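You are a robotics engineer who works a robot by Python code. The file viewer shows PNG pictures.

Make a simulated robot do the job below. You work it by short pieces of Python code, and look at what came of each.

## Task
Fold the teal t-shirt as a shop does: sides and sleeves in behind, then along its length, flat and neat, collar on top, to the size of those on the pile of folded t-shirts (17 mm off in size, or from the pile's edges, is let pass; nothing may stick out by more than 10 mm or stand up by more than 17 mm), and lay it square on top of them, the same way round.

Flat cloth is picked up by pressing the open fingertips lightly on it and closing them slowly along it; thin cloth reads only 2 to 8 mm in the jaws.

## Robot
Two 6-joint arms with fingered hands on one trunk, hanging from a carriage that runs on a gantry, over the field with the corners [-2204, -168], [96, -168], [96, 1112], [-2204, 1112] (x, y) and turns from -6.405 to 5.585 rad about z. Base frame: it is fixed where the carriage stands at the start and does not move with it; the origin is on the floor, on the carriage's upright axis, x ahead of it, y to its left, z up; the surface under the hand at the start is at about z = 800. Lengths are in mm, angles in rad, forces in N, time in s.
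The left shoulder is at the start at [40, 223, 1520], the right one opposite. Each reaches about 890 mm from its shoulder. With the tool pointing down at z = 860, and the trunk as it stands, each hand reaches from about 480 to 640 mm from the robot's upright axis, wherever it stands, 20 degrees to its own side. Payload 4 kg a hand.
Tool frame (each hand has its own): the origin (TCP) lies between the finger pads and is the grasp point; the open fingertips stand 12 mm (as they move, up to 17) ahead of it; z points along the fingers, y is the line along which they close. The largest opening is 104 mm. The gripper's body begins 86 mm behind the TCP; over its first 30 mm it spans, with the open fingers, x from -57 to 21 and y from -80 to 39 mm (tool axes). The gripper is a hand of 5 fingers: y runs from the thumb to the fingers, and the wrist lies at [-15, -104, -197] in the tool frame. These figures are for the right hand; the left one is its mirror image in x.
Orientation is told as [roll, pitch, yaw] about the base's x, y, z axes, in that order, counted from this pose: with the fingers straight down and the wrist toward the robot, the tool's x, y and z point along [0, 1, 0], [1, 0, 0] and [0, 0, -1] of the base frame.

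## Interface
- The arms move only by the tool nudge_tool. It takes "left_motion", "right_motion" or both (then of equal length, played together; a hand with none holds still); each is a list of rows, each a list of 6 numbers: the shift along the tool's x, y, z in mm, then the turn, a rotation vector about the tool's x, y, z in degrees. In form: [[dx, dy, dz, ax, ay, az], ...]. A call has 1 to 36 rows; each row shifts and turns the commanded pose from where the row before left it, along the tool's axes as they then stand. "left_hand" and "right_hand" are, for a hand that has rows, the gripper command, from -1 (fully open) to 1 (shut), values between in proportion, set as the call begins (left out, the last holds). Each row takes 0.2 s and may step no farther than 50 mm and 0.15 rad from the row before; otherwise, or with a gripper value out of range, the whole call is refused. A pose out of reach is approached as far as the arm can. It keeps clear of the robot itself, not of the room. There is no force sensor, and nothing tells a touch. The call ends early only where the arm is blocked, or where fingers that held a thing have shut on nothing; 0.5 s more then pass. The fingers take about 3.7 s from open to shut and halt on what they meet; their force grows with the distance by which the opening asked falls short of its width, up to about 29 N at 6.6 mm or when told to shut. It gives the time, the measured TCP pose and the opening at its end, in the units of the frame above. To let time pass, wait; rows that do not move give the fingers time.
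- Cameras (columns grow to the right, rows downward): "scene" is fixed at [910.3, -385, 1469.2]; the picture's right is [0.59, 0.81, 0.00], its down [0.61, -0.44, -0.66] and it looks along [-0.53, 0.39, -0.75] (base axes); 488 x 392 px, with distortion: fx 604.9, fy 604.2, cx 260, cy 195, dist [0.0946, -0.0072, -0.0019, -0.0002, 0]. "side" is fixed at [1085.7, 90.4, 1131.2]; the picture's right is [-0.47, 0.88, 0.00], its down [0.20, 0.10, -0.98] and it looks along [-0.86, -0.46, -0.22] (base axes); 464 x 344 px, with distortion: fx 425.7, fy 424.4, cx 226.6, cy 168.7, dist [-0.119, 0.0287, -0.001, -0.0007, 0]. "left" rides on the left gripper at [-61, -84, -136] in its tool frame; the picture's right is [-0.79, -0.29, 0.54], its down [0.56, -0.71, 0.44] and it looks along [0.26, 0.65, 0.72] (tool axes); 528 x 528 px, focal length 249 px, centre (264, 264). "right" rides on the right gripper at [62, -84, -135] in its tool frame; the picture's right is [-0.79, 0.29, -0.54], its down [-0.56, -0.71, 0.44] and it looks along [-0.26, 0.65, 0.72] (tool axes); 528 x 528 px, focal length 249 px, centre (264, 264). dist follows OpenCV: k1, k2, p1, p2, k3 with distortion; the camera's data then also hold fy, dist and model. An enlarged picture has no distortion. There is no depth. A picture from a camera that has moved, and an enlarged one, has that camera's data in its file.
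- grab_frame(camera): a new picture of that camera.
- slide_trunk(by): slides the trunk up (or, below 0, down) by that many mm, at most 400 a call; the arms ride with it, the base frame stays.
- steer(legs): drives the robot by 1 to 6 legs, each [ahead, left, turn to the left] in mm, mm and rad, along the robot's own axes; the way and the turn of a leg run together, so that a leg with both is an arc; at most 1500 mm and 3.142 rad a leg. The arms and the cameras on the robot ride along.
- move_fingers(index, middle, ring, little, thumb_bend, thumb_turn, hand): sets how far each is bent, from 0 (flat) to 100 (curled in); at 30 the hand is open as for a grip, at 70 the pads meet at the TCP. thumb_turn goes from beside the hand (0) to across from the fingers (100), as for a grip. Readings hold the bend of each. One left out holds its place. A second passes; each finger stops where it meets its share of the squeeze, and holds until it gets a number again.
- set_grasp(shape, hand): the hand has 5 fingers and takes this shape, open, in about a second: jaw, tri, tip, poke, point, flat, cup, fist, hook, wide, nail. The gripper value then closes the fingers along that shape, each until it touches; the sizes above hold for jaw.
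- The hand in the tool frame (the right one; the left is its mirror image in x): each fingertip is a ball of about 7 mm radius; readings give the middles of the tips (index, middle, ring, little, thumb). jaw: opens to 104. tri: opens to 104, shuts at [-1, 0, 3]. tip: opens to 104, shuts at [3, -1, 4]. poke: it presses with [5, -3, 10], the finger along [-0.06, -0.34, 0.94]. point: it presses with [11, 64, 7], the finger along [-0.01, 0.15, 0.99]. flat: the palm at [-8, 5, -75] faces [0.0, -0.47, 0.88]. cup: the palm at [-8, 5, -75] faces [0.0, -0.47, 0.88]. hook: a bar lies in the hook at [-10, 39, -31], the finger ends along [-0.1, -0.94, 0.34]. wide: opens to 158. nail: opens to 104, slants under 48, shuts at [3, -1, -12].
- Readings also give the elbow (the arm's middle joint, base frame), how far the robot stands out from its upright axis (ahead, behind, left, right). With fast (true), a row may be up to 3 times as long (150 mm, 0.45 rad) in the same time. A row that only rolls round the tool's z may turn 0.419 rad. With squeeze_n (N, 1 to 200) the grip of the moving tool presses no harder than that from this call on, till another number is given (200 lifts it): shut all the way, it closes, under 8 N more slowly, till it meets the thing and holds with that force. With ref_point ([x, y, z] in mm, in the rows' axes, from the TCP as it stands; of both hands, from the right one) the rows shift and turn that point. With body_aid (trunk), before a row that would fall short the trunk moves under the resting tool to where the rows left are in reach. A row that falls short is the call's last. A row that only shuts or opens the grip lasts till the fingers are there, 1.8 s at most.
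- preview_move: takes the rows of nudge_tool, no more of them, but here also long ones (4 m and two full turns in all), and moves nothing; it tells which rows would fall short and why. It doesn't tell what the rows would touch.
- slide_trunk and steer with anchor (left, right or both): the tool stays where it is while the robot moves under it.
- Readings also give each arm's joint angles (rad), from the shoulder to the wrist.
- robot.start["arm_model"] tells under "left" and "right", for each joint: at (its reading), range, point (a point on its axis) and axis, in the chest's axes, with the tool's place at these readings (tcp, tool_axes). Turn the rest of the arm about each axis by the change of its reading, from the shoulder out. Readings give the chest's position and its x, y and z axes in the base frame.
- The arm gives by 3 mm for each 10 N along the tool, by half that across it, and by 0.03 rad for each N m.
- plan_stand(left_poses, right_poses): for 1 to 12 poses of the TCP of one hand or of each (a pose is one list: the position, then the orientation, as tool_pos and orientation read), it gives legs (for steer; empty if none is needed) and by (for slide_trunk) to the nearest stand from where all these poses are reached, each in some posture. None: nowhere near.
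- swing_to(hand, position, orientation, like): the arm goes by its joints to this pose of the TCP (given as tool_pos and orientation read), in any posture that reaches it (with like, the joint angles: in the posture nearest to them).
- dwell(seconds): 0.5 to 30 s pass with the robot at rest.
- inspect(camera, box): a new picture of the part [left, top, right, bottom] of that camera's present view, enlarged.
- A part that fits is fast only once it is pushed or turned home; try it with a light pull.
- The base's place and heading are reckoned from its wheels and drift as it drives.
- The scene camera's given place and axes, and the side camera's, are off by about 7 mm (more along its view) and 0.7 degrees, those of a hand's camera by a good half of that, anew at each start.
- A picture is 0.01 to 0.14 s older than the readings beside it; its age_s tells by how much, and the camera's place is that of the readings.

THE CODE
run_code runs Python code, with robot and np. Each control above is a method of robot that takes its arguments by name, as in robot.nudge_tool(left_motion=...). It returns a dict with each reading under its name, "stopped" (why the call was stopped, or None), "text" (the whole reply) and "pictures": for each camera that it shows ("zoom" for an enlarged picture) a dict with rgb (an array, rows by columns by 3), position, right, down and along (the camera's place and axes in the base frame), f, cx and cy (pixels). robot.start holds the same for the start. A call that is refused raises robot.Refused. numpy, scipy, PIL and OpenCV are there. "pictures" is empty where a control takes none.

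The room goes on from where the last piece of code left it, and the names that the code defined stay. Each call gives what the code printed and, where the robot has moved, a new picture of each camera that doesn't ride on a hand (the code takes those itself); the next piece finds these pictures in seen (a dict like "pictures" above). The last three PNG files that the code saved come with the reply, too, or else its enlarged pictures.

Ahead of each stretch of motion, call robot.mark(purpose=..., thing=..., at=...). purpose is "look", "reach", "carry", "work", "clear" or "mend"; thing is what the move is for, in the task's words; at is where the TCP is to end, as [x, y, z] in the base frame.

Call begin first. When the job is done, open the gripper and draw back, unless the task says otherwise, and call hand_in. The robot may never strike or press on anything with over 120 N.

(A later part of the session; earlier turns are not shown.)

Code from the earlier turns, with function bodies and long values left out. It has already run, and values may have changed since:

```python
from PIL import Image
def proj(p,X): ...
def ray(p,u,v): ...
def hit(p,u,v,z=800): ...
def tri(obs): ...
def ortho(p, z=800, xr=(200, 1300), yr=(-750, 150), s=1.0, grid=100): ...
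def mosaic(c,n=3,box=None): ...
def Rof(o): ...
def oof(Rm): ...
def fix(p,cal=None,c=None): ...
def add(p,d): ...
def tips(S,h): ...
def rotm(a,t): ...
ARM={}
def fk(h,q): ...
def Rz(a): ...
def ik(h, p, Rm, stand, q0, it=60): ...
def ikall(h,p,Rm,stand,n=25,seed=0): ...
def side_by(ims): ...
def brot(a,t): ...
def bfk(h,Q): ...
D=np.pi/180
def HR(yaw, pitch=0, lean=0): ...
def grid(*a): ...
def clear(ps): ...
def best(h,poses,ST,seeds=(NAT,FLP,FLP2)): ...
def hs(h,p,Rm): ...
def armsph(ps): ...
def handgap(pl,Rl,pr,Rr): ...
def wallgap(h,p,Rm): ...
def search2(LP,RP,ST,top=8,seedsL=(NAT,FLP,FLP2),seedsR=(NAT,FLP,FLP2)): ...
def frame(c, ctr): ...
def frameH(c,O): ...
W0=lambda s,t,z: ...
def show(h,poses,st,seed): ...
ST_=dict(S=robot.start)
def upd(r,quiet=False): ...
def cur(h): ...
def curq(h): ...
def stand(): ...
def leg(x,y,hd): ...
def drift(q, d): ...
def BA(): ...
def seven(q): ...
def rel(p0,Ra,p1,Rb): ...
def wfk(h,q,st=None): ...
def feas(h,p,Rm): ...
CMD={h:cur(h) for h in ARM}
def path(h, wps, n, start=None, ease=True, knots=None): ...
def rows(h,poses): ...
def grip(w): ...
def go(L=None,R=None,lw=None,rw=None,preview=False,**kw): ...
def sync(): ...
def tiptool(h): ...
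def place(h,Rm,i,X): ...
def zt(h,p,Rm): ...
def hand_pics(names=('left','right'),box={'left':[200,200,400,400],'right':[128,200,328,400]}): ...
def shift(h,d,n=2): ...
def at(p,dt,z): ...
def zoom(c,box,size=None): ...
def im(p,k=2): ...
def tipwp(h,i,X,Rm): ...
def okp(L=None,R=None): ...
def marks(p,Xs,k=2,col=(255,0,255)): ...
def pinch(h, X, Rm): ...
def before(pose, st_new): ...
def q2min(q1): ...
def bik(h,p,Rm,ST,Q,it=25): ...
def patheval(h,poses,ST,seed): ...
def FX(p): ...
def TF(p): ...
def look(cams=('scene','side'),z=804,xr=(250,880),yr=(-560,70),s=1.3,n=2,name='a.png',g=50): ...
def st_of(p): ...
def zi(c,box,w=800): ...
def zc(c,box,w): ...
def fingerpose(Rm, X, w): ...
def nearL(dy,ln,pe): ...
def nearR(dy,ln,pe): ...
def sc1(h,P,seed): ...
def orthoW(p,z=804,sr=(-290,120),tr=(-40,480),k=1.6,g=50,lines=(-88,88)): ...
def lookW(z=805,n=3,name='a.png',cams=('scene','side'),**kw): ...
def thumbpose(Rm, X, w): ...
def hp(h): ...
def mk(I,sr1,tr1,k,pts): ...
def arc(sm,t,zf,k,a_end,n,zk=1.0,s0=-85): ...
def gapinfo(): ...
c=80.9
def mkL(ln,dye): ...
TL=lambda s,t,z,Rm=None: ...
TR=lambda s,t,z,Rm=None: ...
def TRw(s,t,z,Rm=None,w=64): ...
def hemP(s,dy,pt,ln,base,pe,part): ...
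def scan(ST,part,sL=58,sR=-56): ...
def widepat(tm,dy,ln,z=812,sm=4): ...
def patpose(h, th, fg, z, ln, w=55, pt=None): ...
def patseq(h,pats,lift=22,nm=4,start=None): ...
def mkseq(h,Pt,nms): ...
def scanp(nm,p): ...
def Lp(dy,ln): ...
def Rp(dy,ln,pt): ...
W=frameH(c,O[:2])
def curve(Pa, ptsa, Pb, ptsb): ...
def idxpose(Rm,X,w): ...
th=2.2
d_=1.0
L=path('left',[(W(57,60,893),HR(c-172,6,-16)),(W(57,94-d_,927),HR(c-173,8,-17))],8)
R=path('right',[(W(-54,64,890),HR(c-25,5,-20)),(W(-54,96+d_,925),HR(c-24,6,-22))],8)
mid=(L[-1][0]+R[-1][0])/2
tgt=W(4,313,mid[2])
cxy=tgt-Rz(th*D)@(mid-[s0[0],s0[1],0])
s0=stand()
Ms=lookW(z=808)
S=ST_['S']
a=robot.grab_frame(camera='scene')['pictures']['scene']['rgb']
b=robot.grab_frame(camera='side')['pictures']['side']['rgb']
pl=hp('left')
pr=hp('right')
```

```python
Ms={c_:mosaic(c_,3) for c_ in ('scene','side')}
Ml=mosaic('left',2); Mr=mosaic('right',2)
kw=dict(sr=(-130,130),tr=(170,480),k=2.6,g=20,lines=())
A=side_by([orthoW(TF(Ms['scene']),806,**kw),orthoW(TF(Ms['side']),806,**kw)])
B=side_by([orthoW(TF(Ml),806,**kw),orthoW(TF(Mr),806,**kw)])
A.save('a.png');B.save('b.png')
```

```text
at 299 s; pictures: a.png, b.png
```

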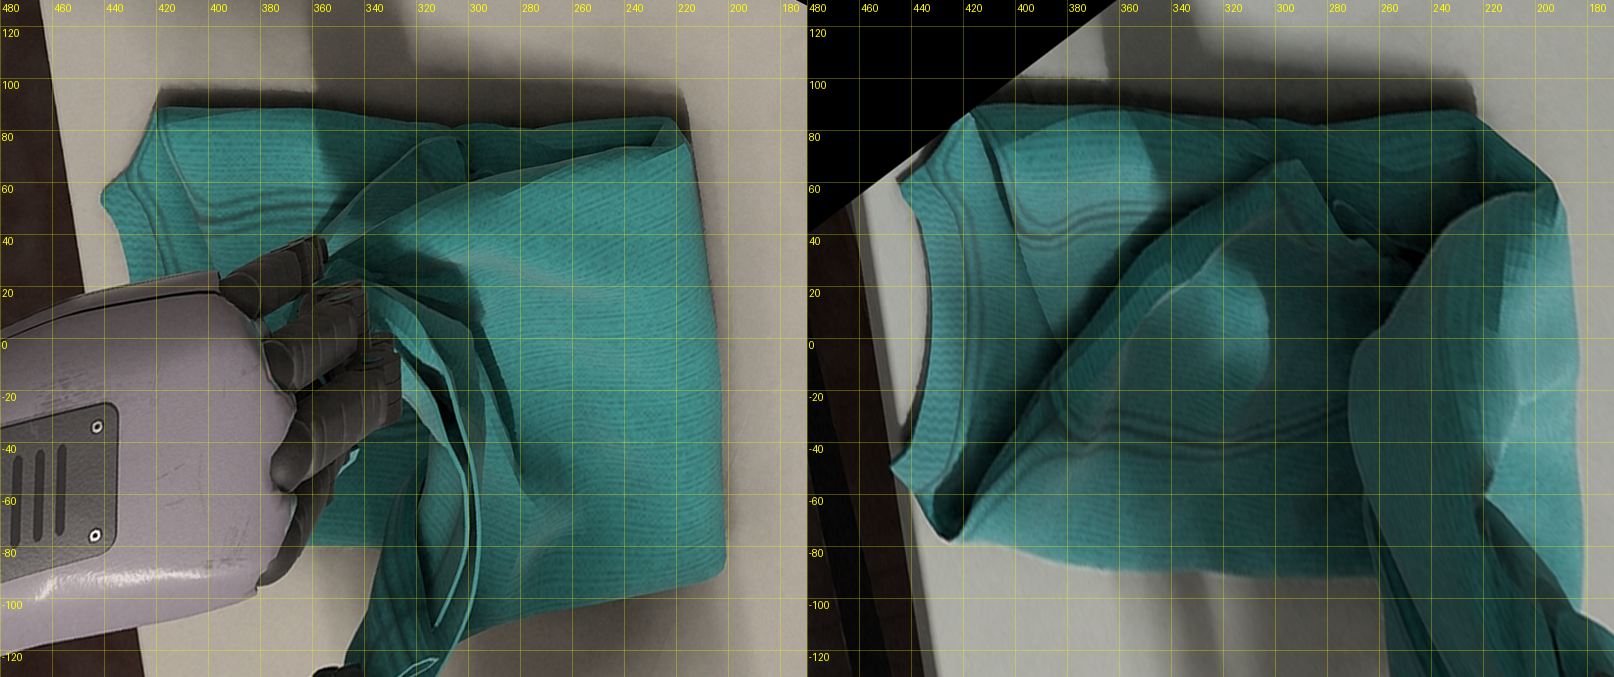

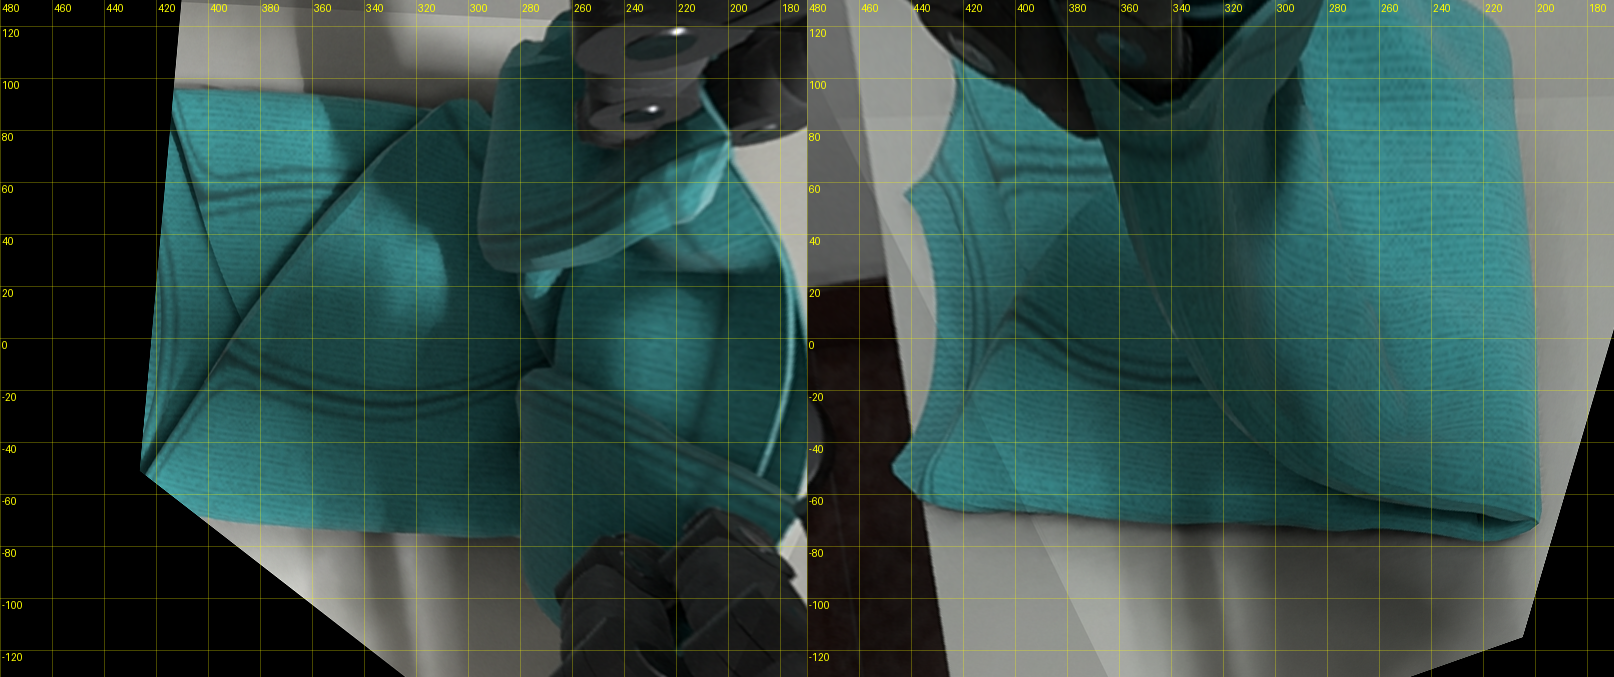

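```python
L=path('left',[(W(61,345,900),HR(c-171.5,11,-16)),(W(62,372,862),HR(c-172,14,-14.5))],10)
R=path('right',[(W(-50,345,900),HR(c-21,9,-19)),(W(-50,374,862),HR(c-20,13,-17))],10)
if okp(L,R):
    robot.mark(purpose='work',thing='hem of the teal t-shirt, folded along its length toward the collar',at=list(map(float,L[-1][0])))
    go(L,R)
    gapinfo()
    Ms={c_:mosaic(c_,3) for c_ in ('scene','side')}
    kw=dict(sr=(-130,130),tr=(170,480),k=2.6,g=20,lines=())
    side_by([orthoW(TF(Ms['scene']),812,**kw),orthoW(TF(mosaic('right',2)),812,**kw)]).save('a.png')
    side_by([Image.fromarray(zc('scene',[130,150,380,370],900)['rgb']),Image.fromarray(zc('side',[180,190,400,344],950)['rgb'])]).save('b.png')
    pl=hp('left'); pr=hp('right')
    side_by([Image.fromarray(pl['rgb']).resize((900,900),Image.BICUBIC),Image.fromarray(pr['rgb']).resize((900,900),Image.BICUBIC)]).save('c.png')
```

```text
t 301.1 stopped None base [88.8, 304.5, -0.874] chest [90.7, 304.5, 1250.0] hd -50.12
  left [591.8, -62.5, 862.1] [-14.4 -13.8 -91. ] w 0.0 q [ 0.47  0.06  1.52  0.78 -1.41 -0.56]
  right [481.9, -42.9, 862.5] [-17.1 -13.   61. ] w 0.0 q [ 0.51 -0.23  1.17 -2.43  1.62  1.31]
   left meas-cmd [-0.5  0.2  0.1] [ 0.2 -0.1  0.1] tips [[585.4, -65.2, 859.9], [601.1, -69.9, 855.7], [616.2, -63.5, 855.4], [592.3, -58.1, 857.4]]
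   right meas-cmd [-0.1  0.1  0.5] [-0.  -0.1  0.1] tips [[480.2, -37.1, 857.4], [494.4, -43.4, 862.3], [502.4, -56.7, 869.5], [481.1, -50.2, 859.0]]
left thumb-index 10.2 thumb-middle 14.8 0.0
right thumb-index 13.3 thumb-middle 15.3 0.0
at 307 s; pictures: scene, side, a.png, b.png, c.png
```

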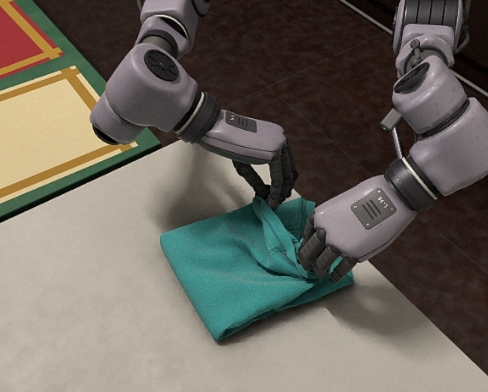

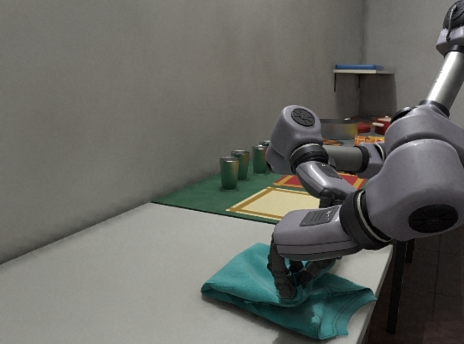

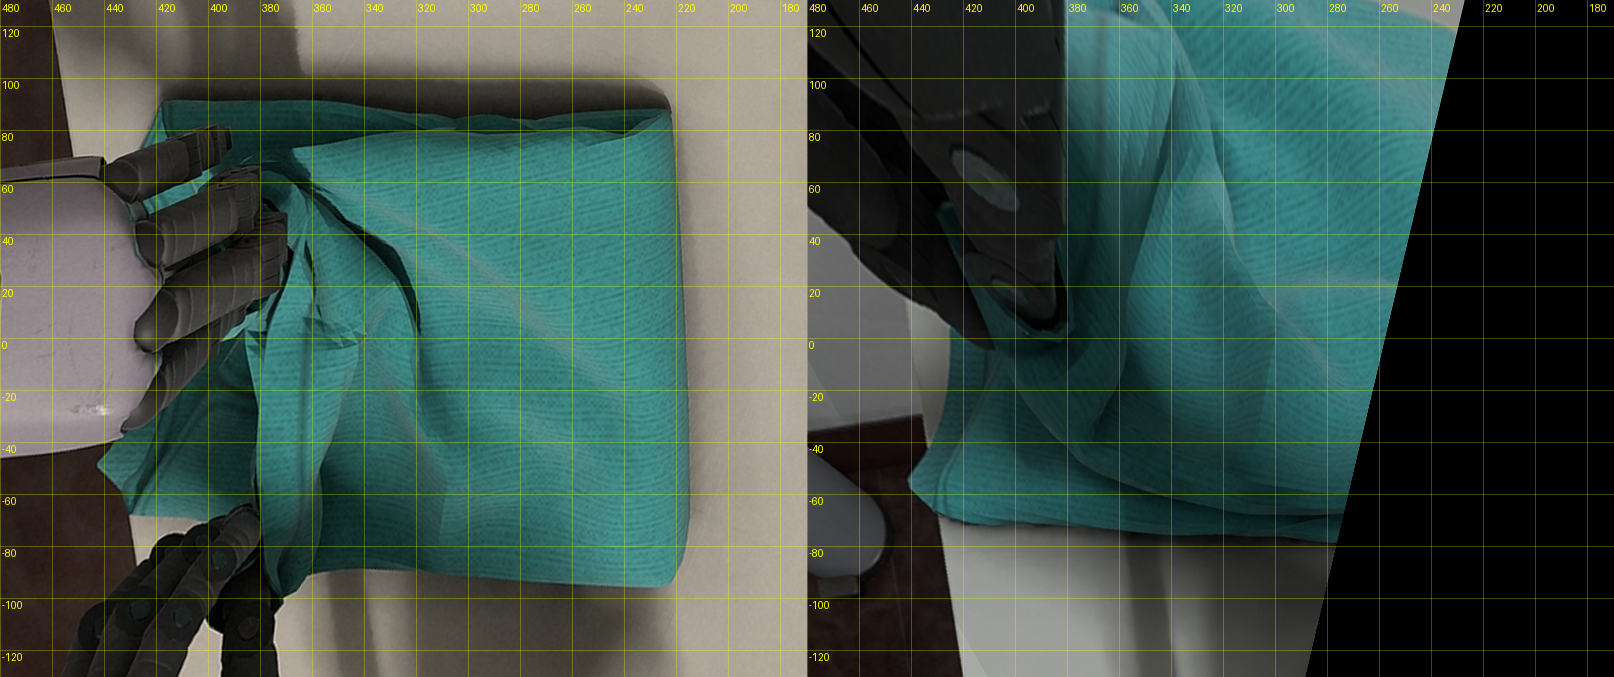

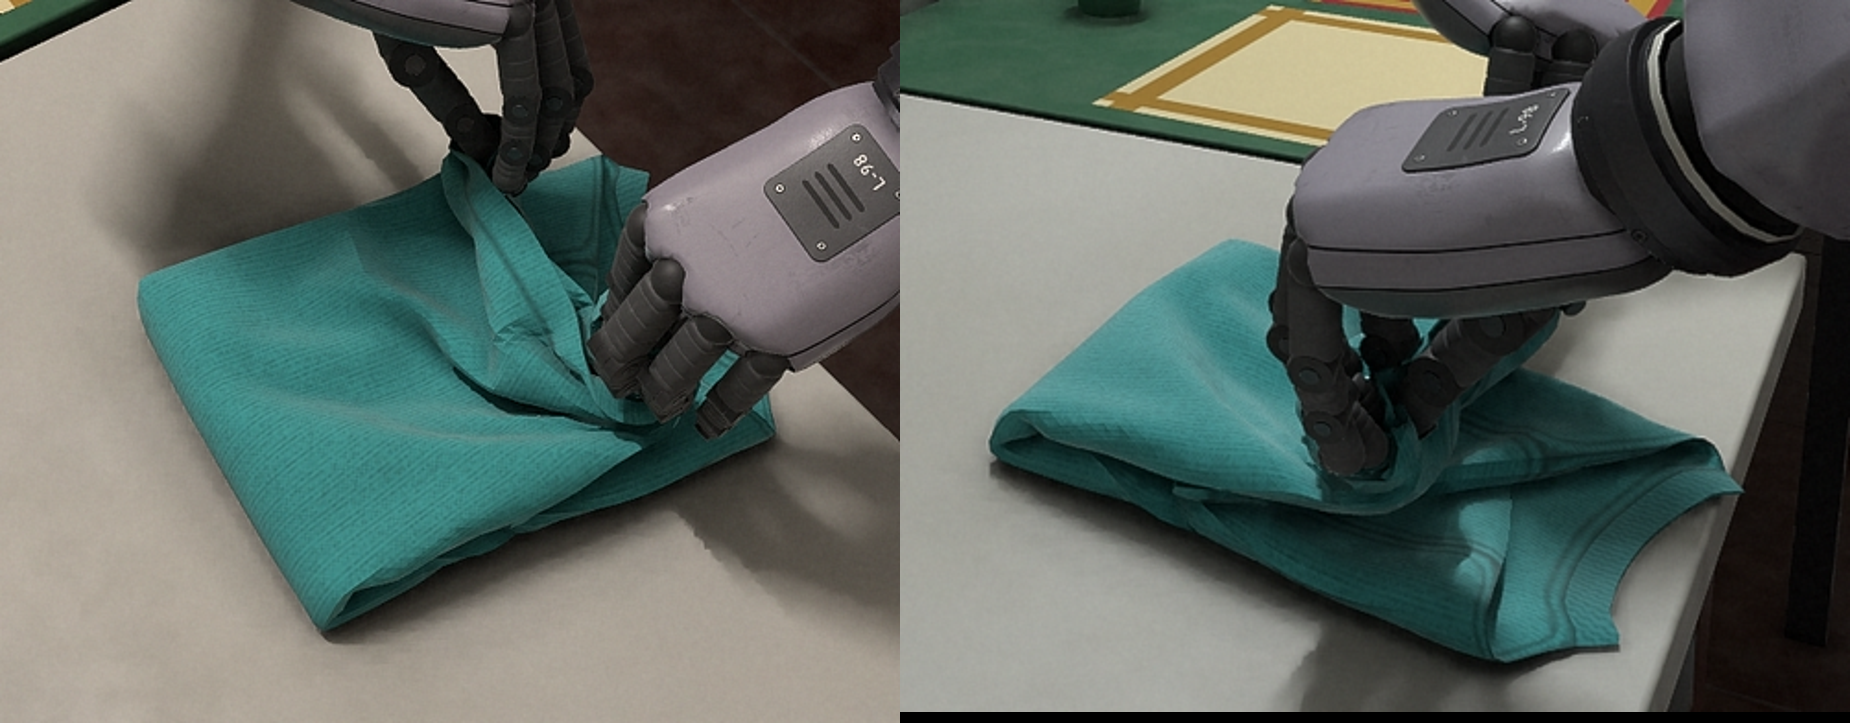

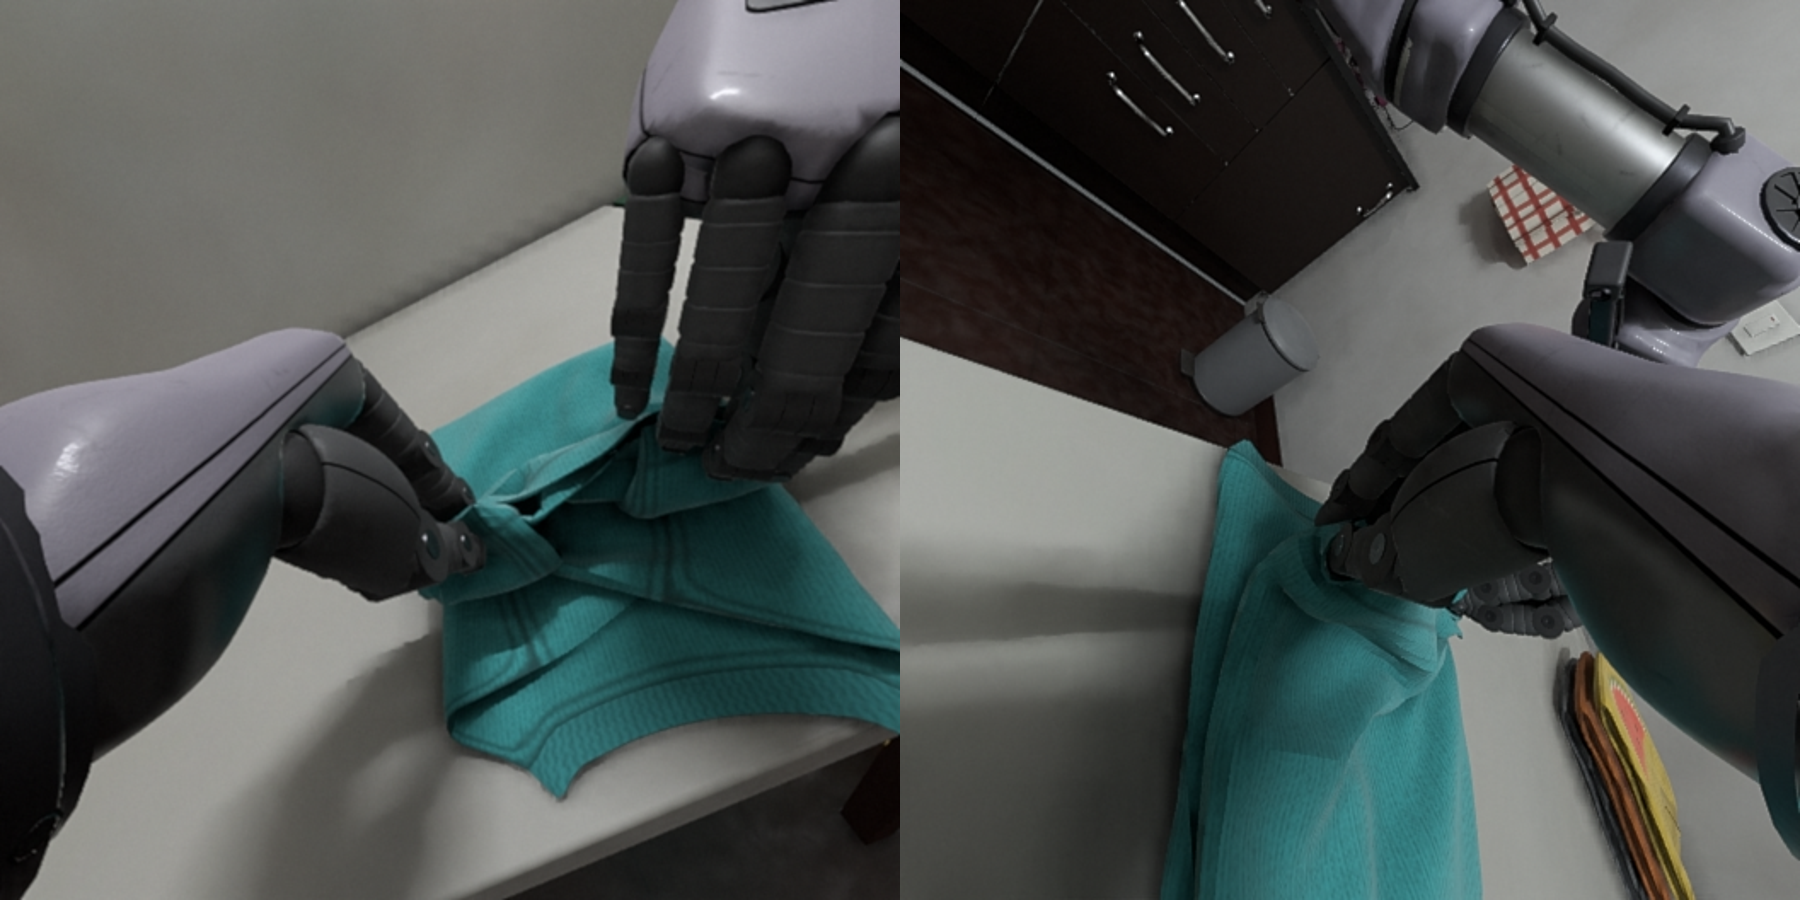

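```python
A=zc('scene',[235,180,335,290],1000); B=zc('left',[240,210,420,340],1000)
side_by([Image.fromarray(A['rgb']),Image.fromarray(B['rgb'])]).save('a.png')
C_=zc('right',[170,270,360,460],900); D_=zc('side',[240,240,350,330],1000)
side_by([Image.fromarray(C_['rgb']),Image.fromarray(D_['rgb'])]).save('b.png')
```

```text
at 312 s; pictures: a.png, b.png
```

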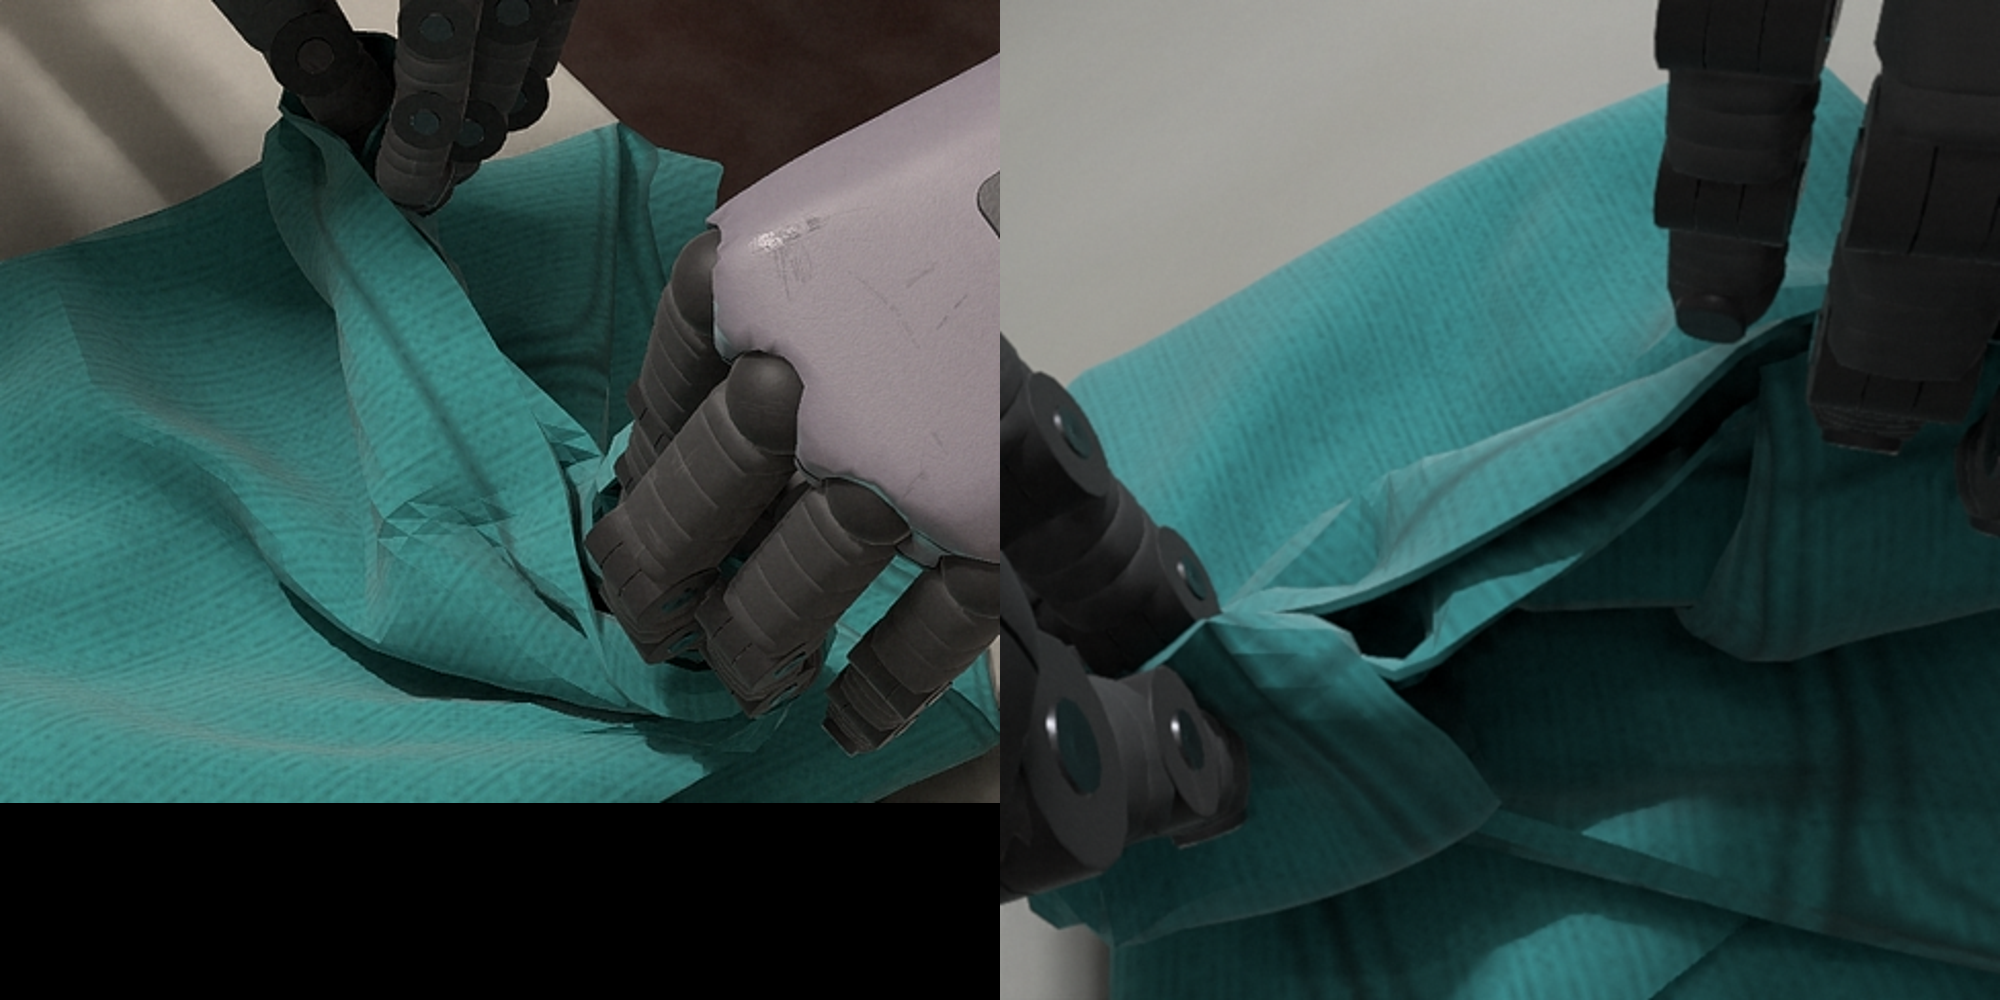

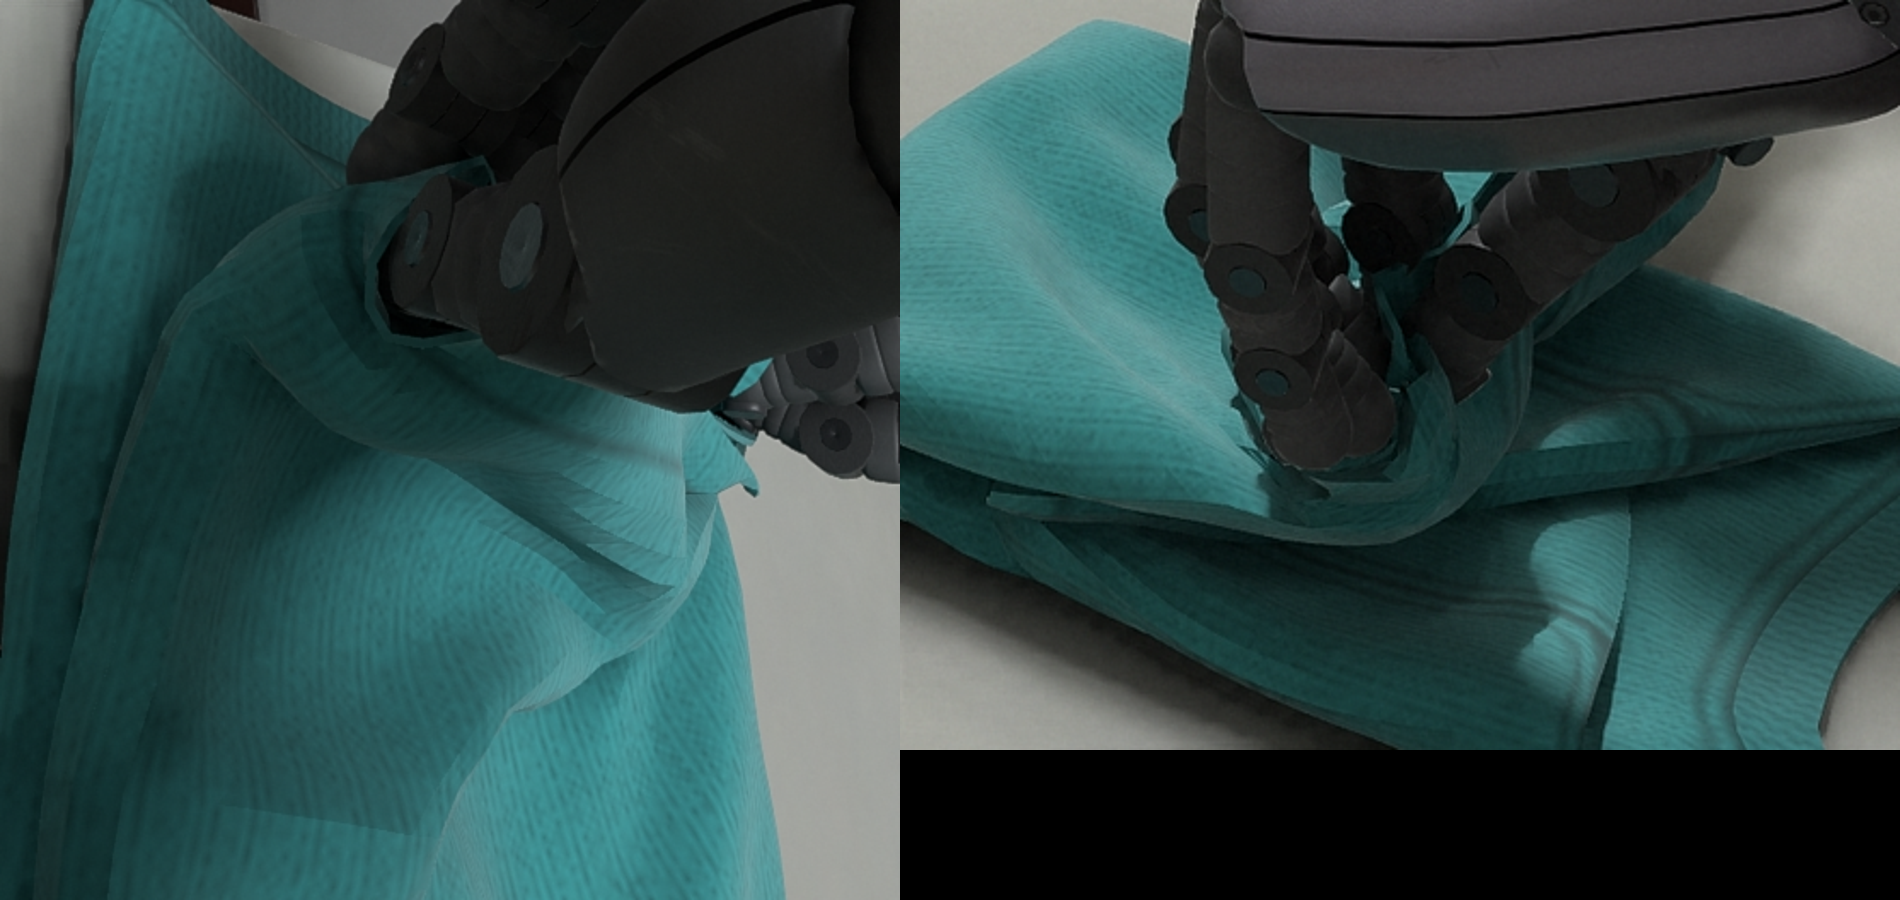

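```python
L=path('left',[(W(64,381,846),HR(c-172,17,-14)),(W(65,384,831),HR(c-172,19,-14))],6)
R=path('right',[(W(-55,384,846),HR(c-20,13,-16)),(W(-58,388,831),HR(c-20,13,-15))],6)
if okp(L,R):
    robot.mark(purpose='work',thing='hem of the teal t-shirt, laid down on the shoulders',at=list(map(float,L[-1][0])))
    go(L,R)
    gapinfo()
    def views(z=815,hand='right'):
        kw=dict(sr=(-130,130),tr=(170,480),k=2.6,g=20,lines=())
        side_by([orthoW(zc('scene',[130,150,380,370],1000),z,**kw),orthoW(TF(hp(hand)),z,**kw)]).save('a.png')
        side_by([Image.fromarray(zc('scene',[145,170,375,360],950)['rgb']),Image.fromarray(zc('side',[190,220,390,344],950)['rgb'])]).save('b.png')
        pl=hp('left'); pr=hp('right')
        side_by([Image.fromarray(pl['rgb']).resize((900,900),Image.BICUBIC),Image.fromarray(pr['rgb']).resize((900,900),Image.BICUBIC)]).save('c.png')
    views()
```

```text
t 316.4 stopped None base [88.9, 304.5, -0.874] chest [90.9, 304.3, 1250.0] hd -50.12
  left [597.3, -51.3, 831.5] [-14.1 -18.9 -91.2] w 0.0 q [ 0.4   0.12  1.49  0.92 -1.28 -0.67]
  right [476.4, -27.9, 831.7] [-15.  -13.2  60.8] w 0.0 q [ 0.47 -0.24  1.13 -2.44  1.59  1.28]
   left meas-cmd [0.1 0.1 0.5] [ 0.1  0.1 -0.1] tips [[590.9, -54.2, 829.5], [606.6, -59.3, 825.8], [621.7, -53.0, 825.0], [597.8, -47.3, 826.4]]
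   right meas-cmd [0.  0.1 0.7] [ 0.2 -0.1 -0.1] tips [[474.5, -22.0, 826.8], [488.9, -28.4, 831.1], [497.2, -41.7, 837.8], [476.6, -35.0, 827.9]]
left thumb-index 10.2 thumb-middle 14.8 0.0
right thumb-index 13.2 thumb-middle 14.3 0.0
at 316 s; pictures: scene, side, a.png, b.png, c.png
```

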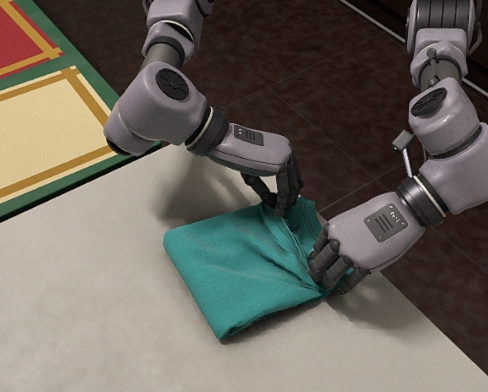

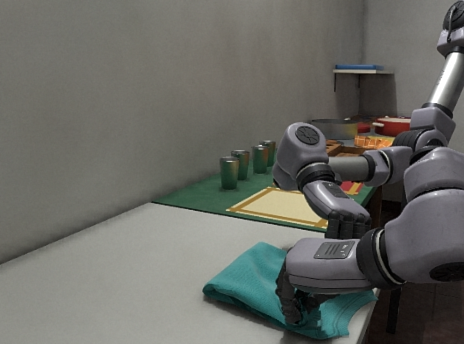

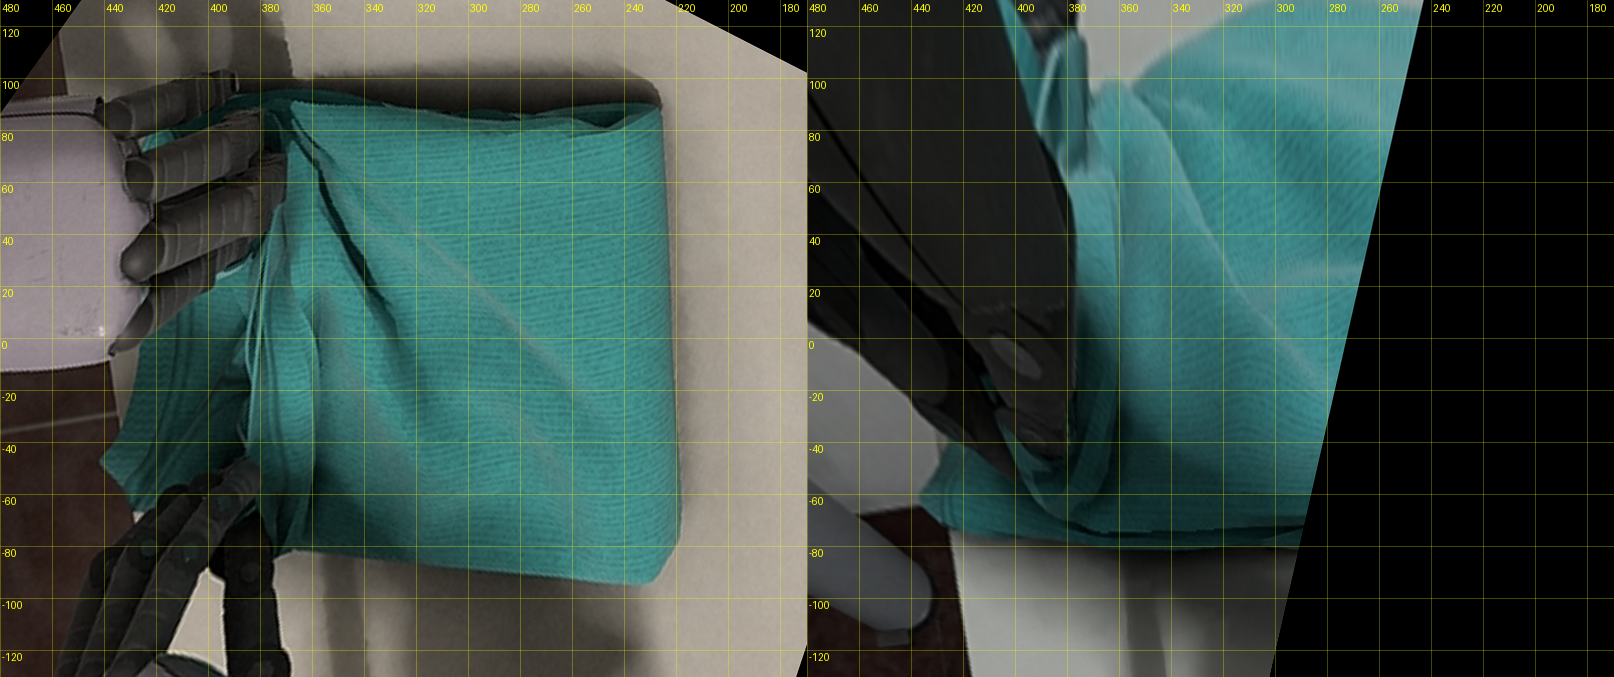

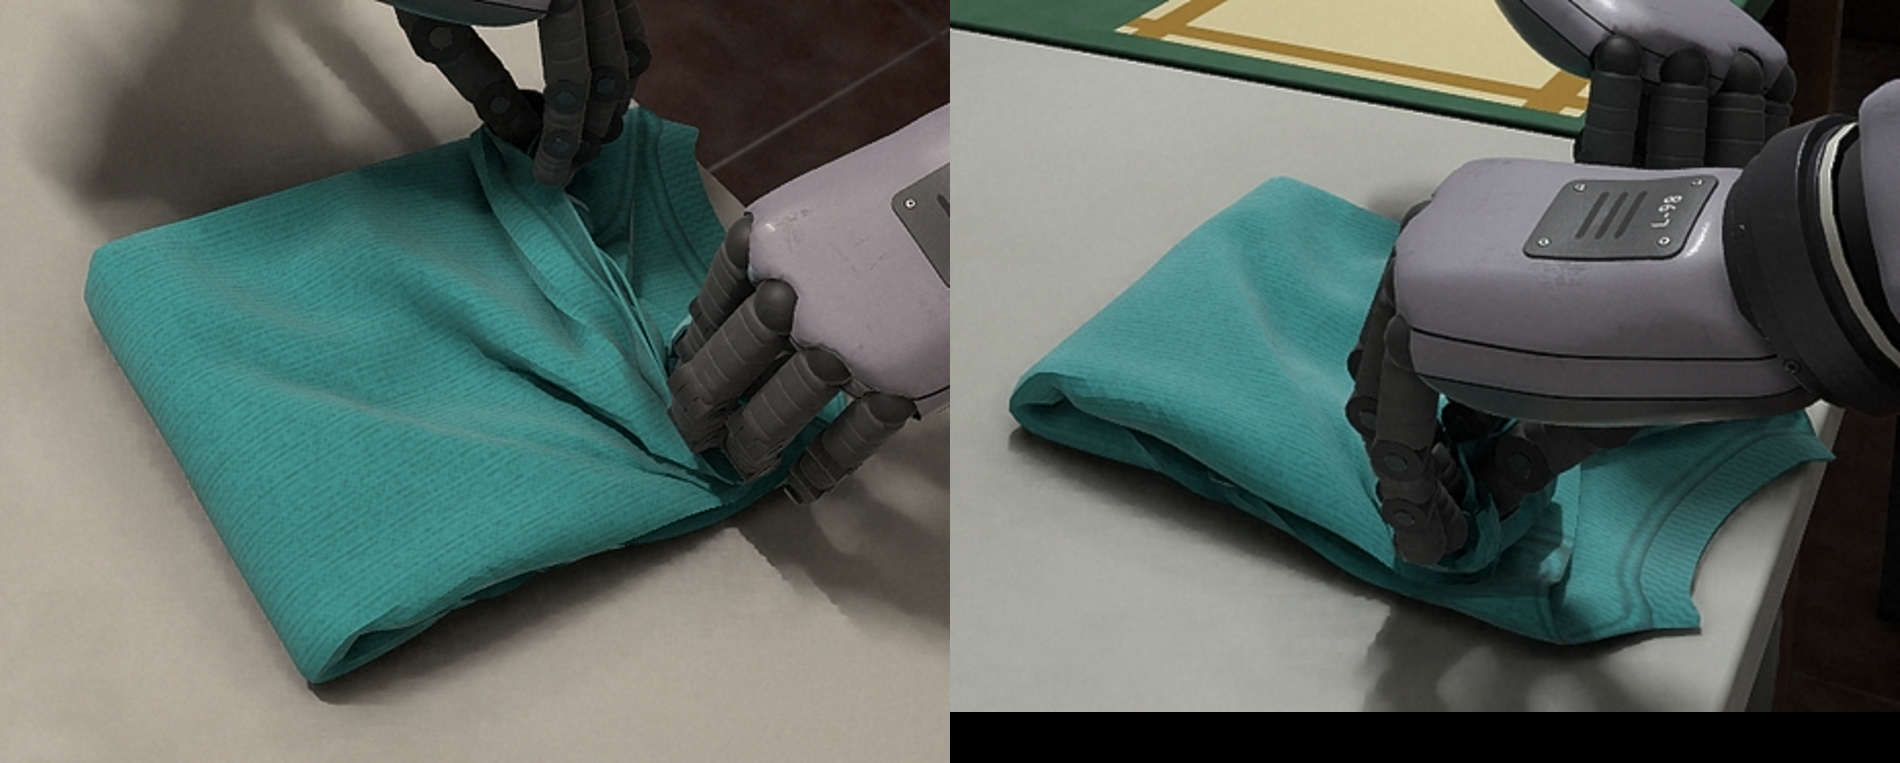

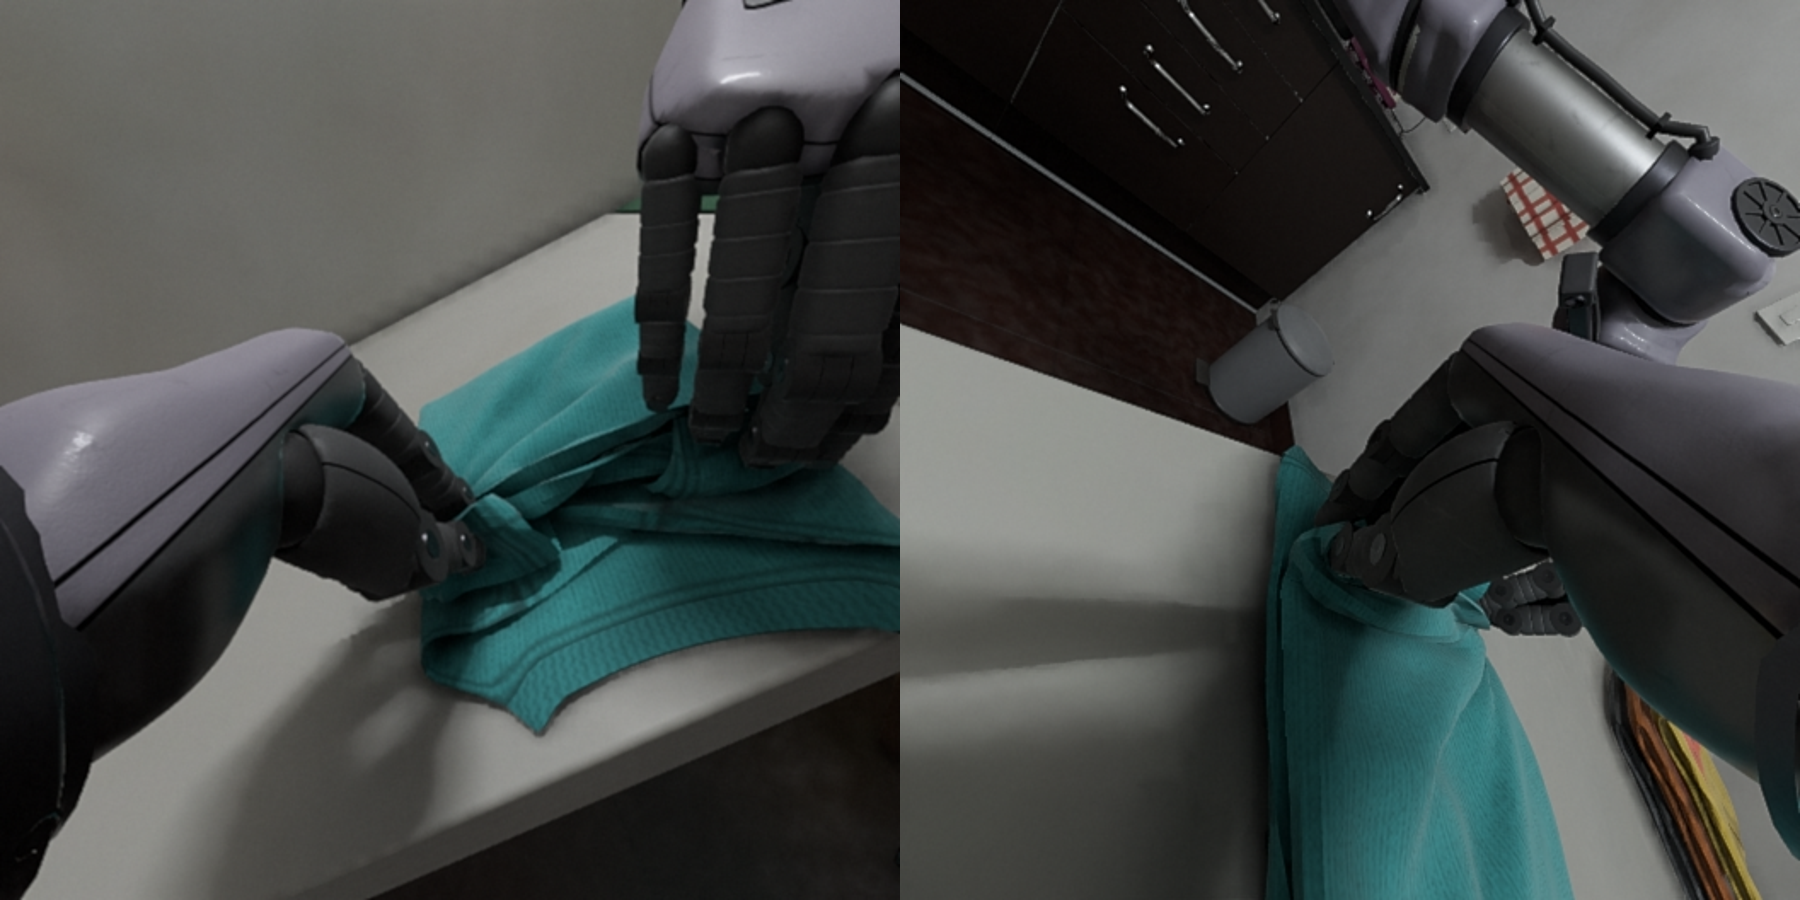

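```python
S=ST_['S']; print({k:S[k] for k in S if 'bend' in k or 'finger' in k and 'tips' not in k})
L=path('left',[(W(67,400,835),HR(c-172,16,-14)),(W(68,416,843),HR(c-172,12,-14)),(W(68,428,875),HR(c-172,8,-14))],10)
R=path('right',[(W(-60,404,835),HR(c-20,17,-14)),(W(-61,420,843),HR(c-20,22,-13)),(W(-62,430,875),HR(c-20,25,-12))],10)
print(okp(L,R))
```

```text
{'left_bend': [70.0, 70.0, 72.0, 72.0, 70.0, 100.0], 'right_bend': [71.0, 70.0, 72.0, 72.0, 70.0, 100.0]}
right hand would fall short: row 4, 5, 6, 7, 8, 9, 10 (row 4: the arm would meet the robot's body; short by 5.0 mm and 0.017 rad; the last pose is in reach with the trunk moved by 100.0 mm; with body_aid the robot looks for a place from which the rows are in reach)
left fingertips at the last pose, as now bent (base frame): [[600.0, -12.0, 873.0], [615.0, -15.0, 869.0], [632.0, -9.0, 869.0], [652.0, -10.0, 877.0], [607.0, -3.0, 871.0]]
right fingertips at the last pose, as now bent (base frame): [[477.0, 21.0, 872.0], [492.0, 14.0, 875.0], [500.0, -1.0, 880.0], [510.0, -12.0, 894.0], [480.0, 7.0, 870.0]]
False
at 316 s; pictures: scene, side
```

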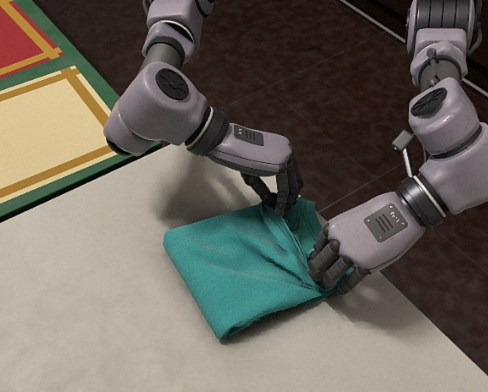

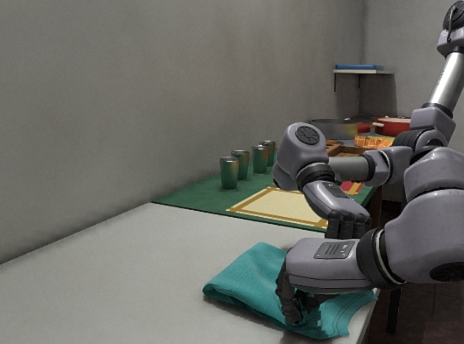

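```python
def okq(L=None,R=None):
    a={}
    if L: a['left_motion']=rows('left',L)
    if R: a['right_motion']=rows('right',R)
    t=robot.preview_move(**a)['text']; return t.startswith('every'),t[:110]
for dy,pt,ln in [(-20,28,-8),(-20,30,-2),(-30,25,-10),(-10,25,-10),(-20,13,-5),(-30,30,-5),(-10,30,-5),(0,25,-10),(-20,35,-12)]:
    f=lambda k:HR(c-20+k*(dy+20),13+k*(pt-13),-15+k*(ln+15))
    R=path('right',[(W(-60,404,835),f(.45)),(W(-61,420,843),f(.85)),(W(-62,428,875),f(1))],10)
    print(dy,pt,ln,okq(R=R))
```

```text
-20 28 -8 (True, 'every row is in reach\nright fingertips at the last pose, as now bent (base frame): [[477.0, 19.0, 873.0], [492')
-20 30 -2 (True, 'every row is in reach\nright fingertips at the last pose, as now bent (base frame): [[476.0, 19.0, 873.0], [491')
-30 25 -10 (False, "right hand would fall short: row 4, 5, 6, 7, 8, 9, 10 (row 4: the arm would meet the robot's body; short by 7.")
-10 25 -10 (True, 'every row is in reach\nright fingertips at the last pose, as now bent (base frame): [[475.0, 18.0, 872.0], [491')
-20 13 -5 (False, "right hand would fall short: row 4, 5, 6, 7, 8, 9, 10 (row 4: the arm would meet the robot's body; short by 7.")
-30 30 -5 (False, "right hand would fall short: row 8, 9, 10 (row 8: the arm would meet the robot's body; short by 9.0 mm and 0.0")
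-10 30 -5 (True, 'every row is in reach\nright fingertips at the last pose, as now bent (base frame): [[475.0, 18.0, 873.0], [491')
0 25 -10 (True, 'every row is in reach\nright fingertips at the last pose, as now bent (base frame): [[474.0, 18.0, 872.0], [490')
-20 35 -12 (True, 'every row is in reach\nright fingertips at the last pose, as now bent (base frame): [[477.0, 19.0, 873.0], [492')
at 316 s; pictures: scene, side
```

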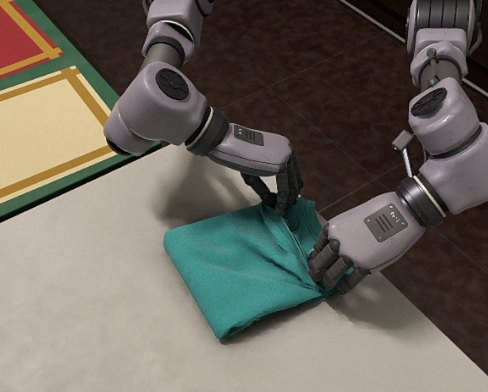

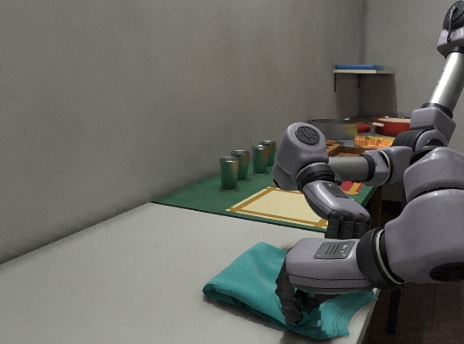

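```python
robot.mark(purpose='clear',thing='hem of the teal t-shirt',at=list(map(float,CMD['left'][0])))
r=upd(robot.move_fingers(hand='left',thumb_bend=53),quiet=True)
r=upd(robot.move_fingers(hand='right',index=45,middle=45,ring=45,little=45),quiet=True)
for h in ARM: print(h,tips(r,h).round(1).tolist())
views()
```

```text
left [[595.5, -29.5, 832.2], [607.6, -43.6, 828.3], [621.7, -52.9, 825.0], [641.7, -52.9, 833.3], [605.1, -25.3, 818.3]]
right [[490.3, 13.1, 835.4], [504.3, -0.1, 838.9], [516.4, -14.5, 846.2], [524.7, -32.3, 857.4], [480.4, -0.2, 852.4]]
at 319 s; pictures: scene, side, a.png, b.png, c.png
```

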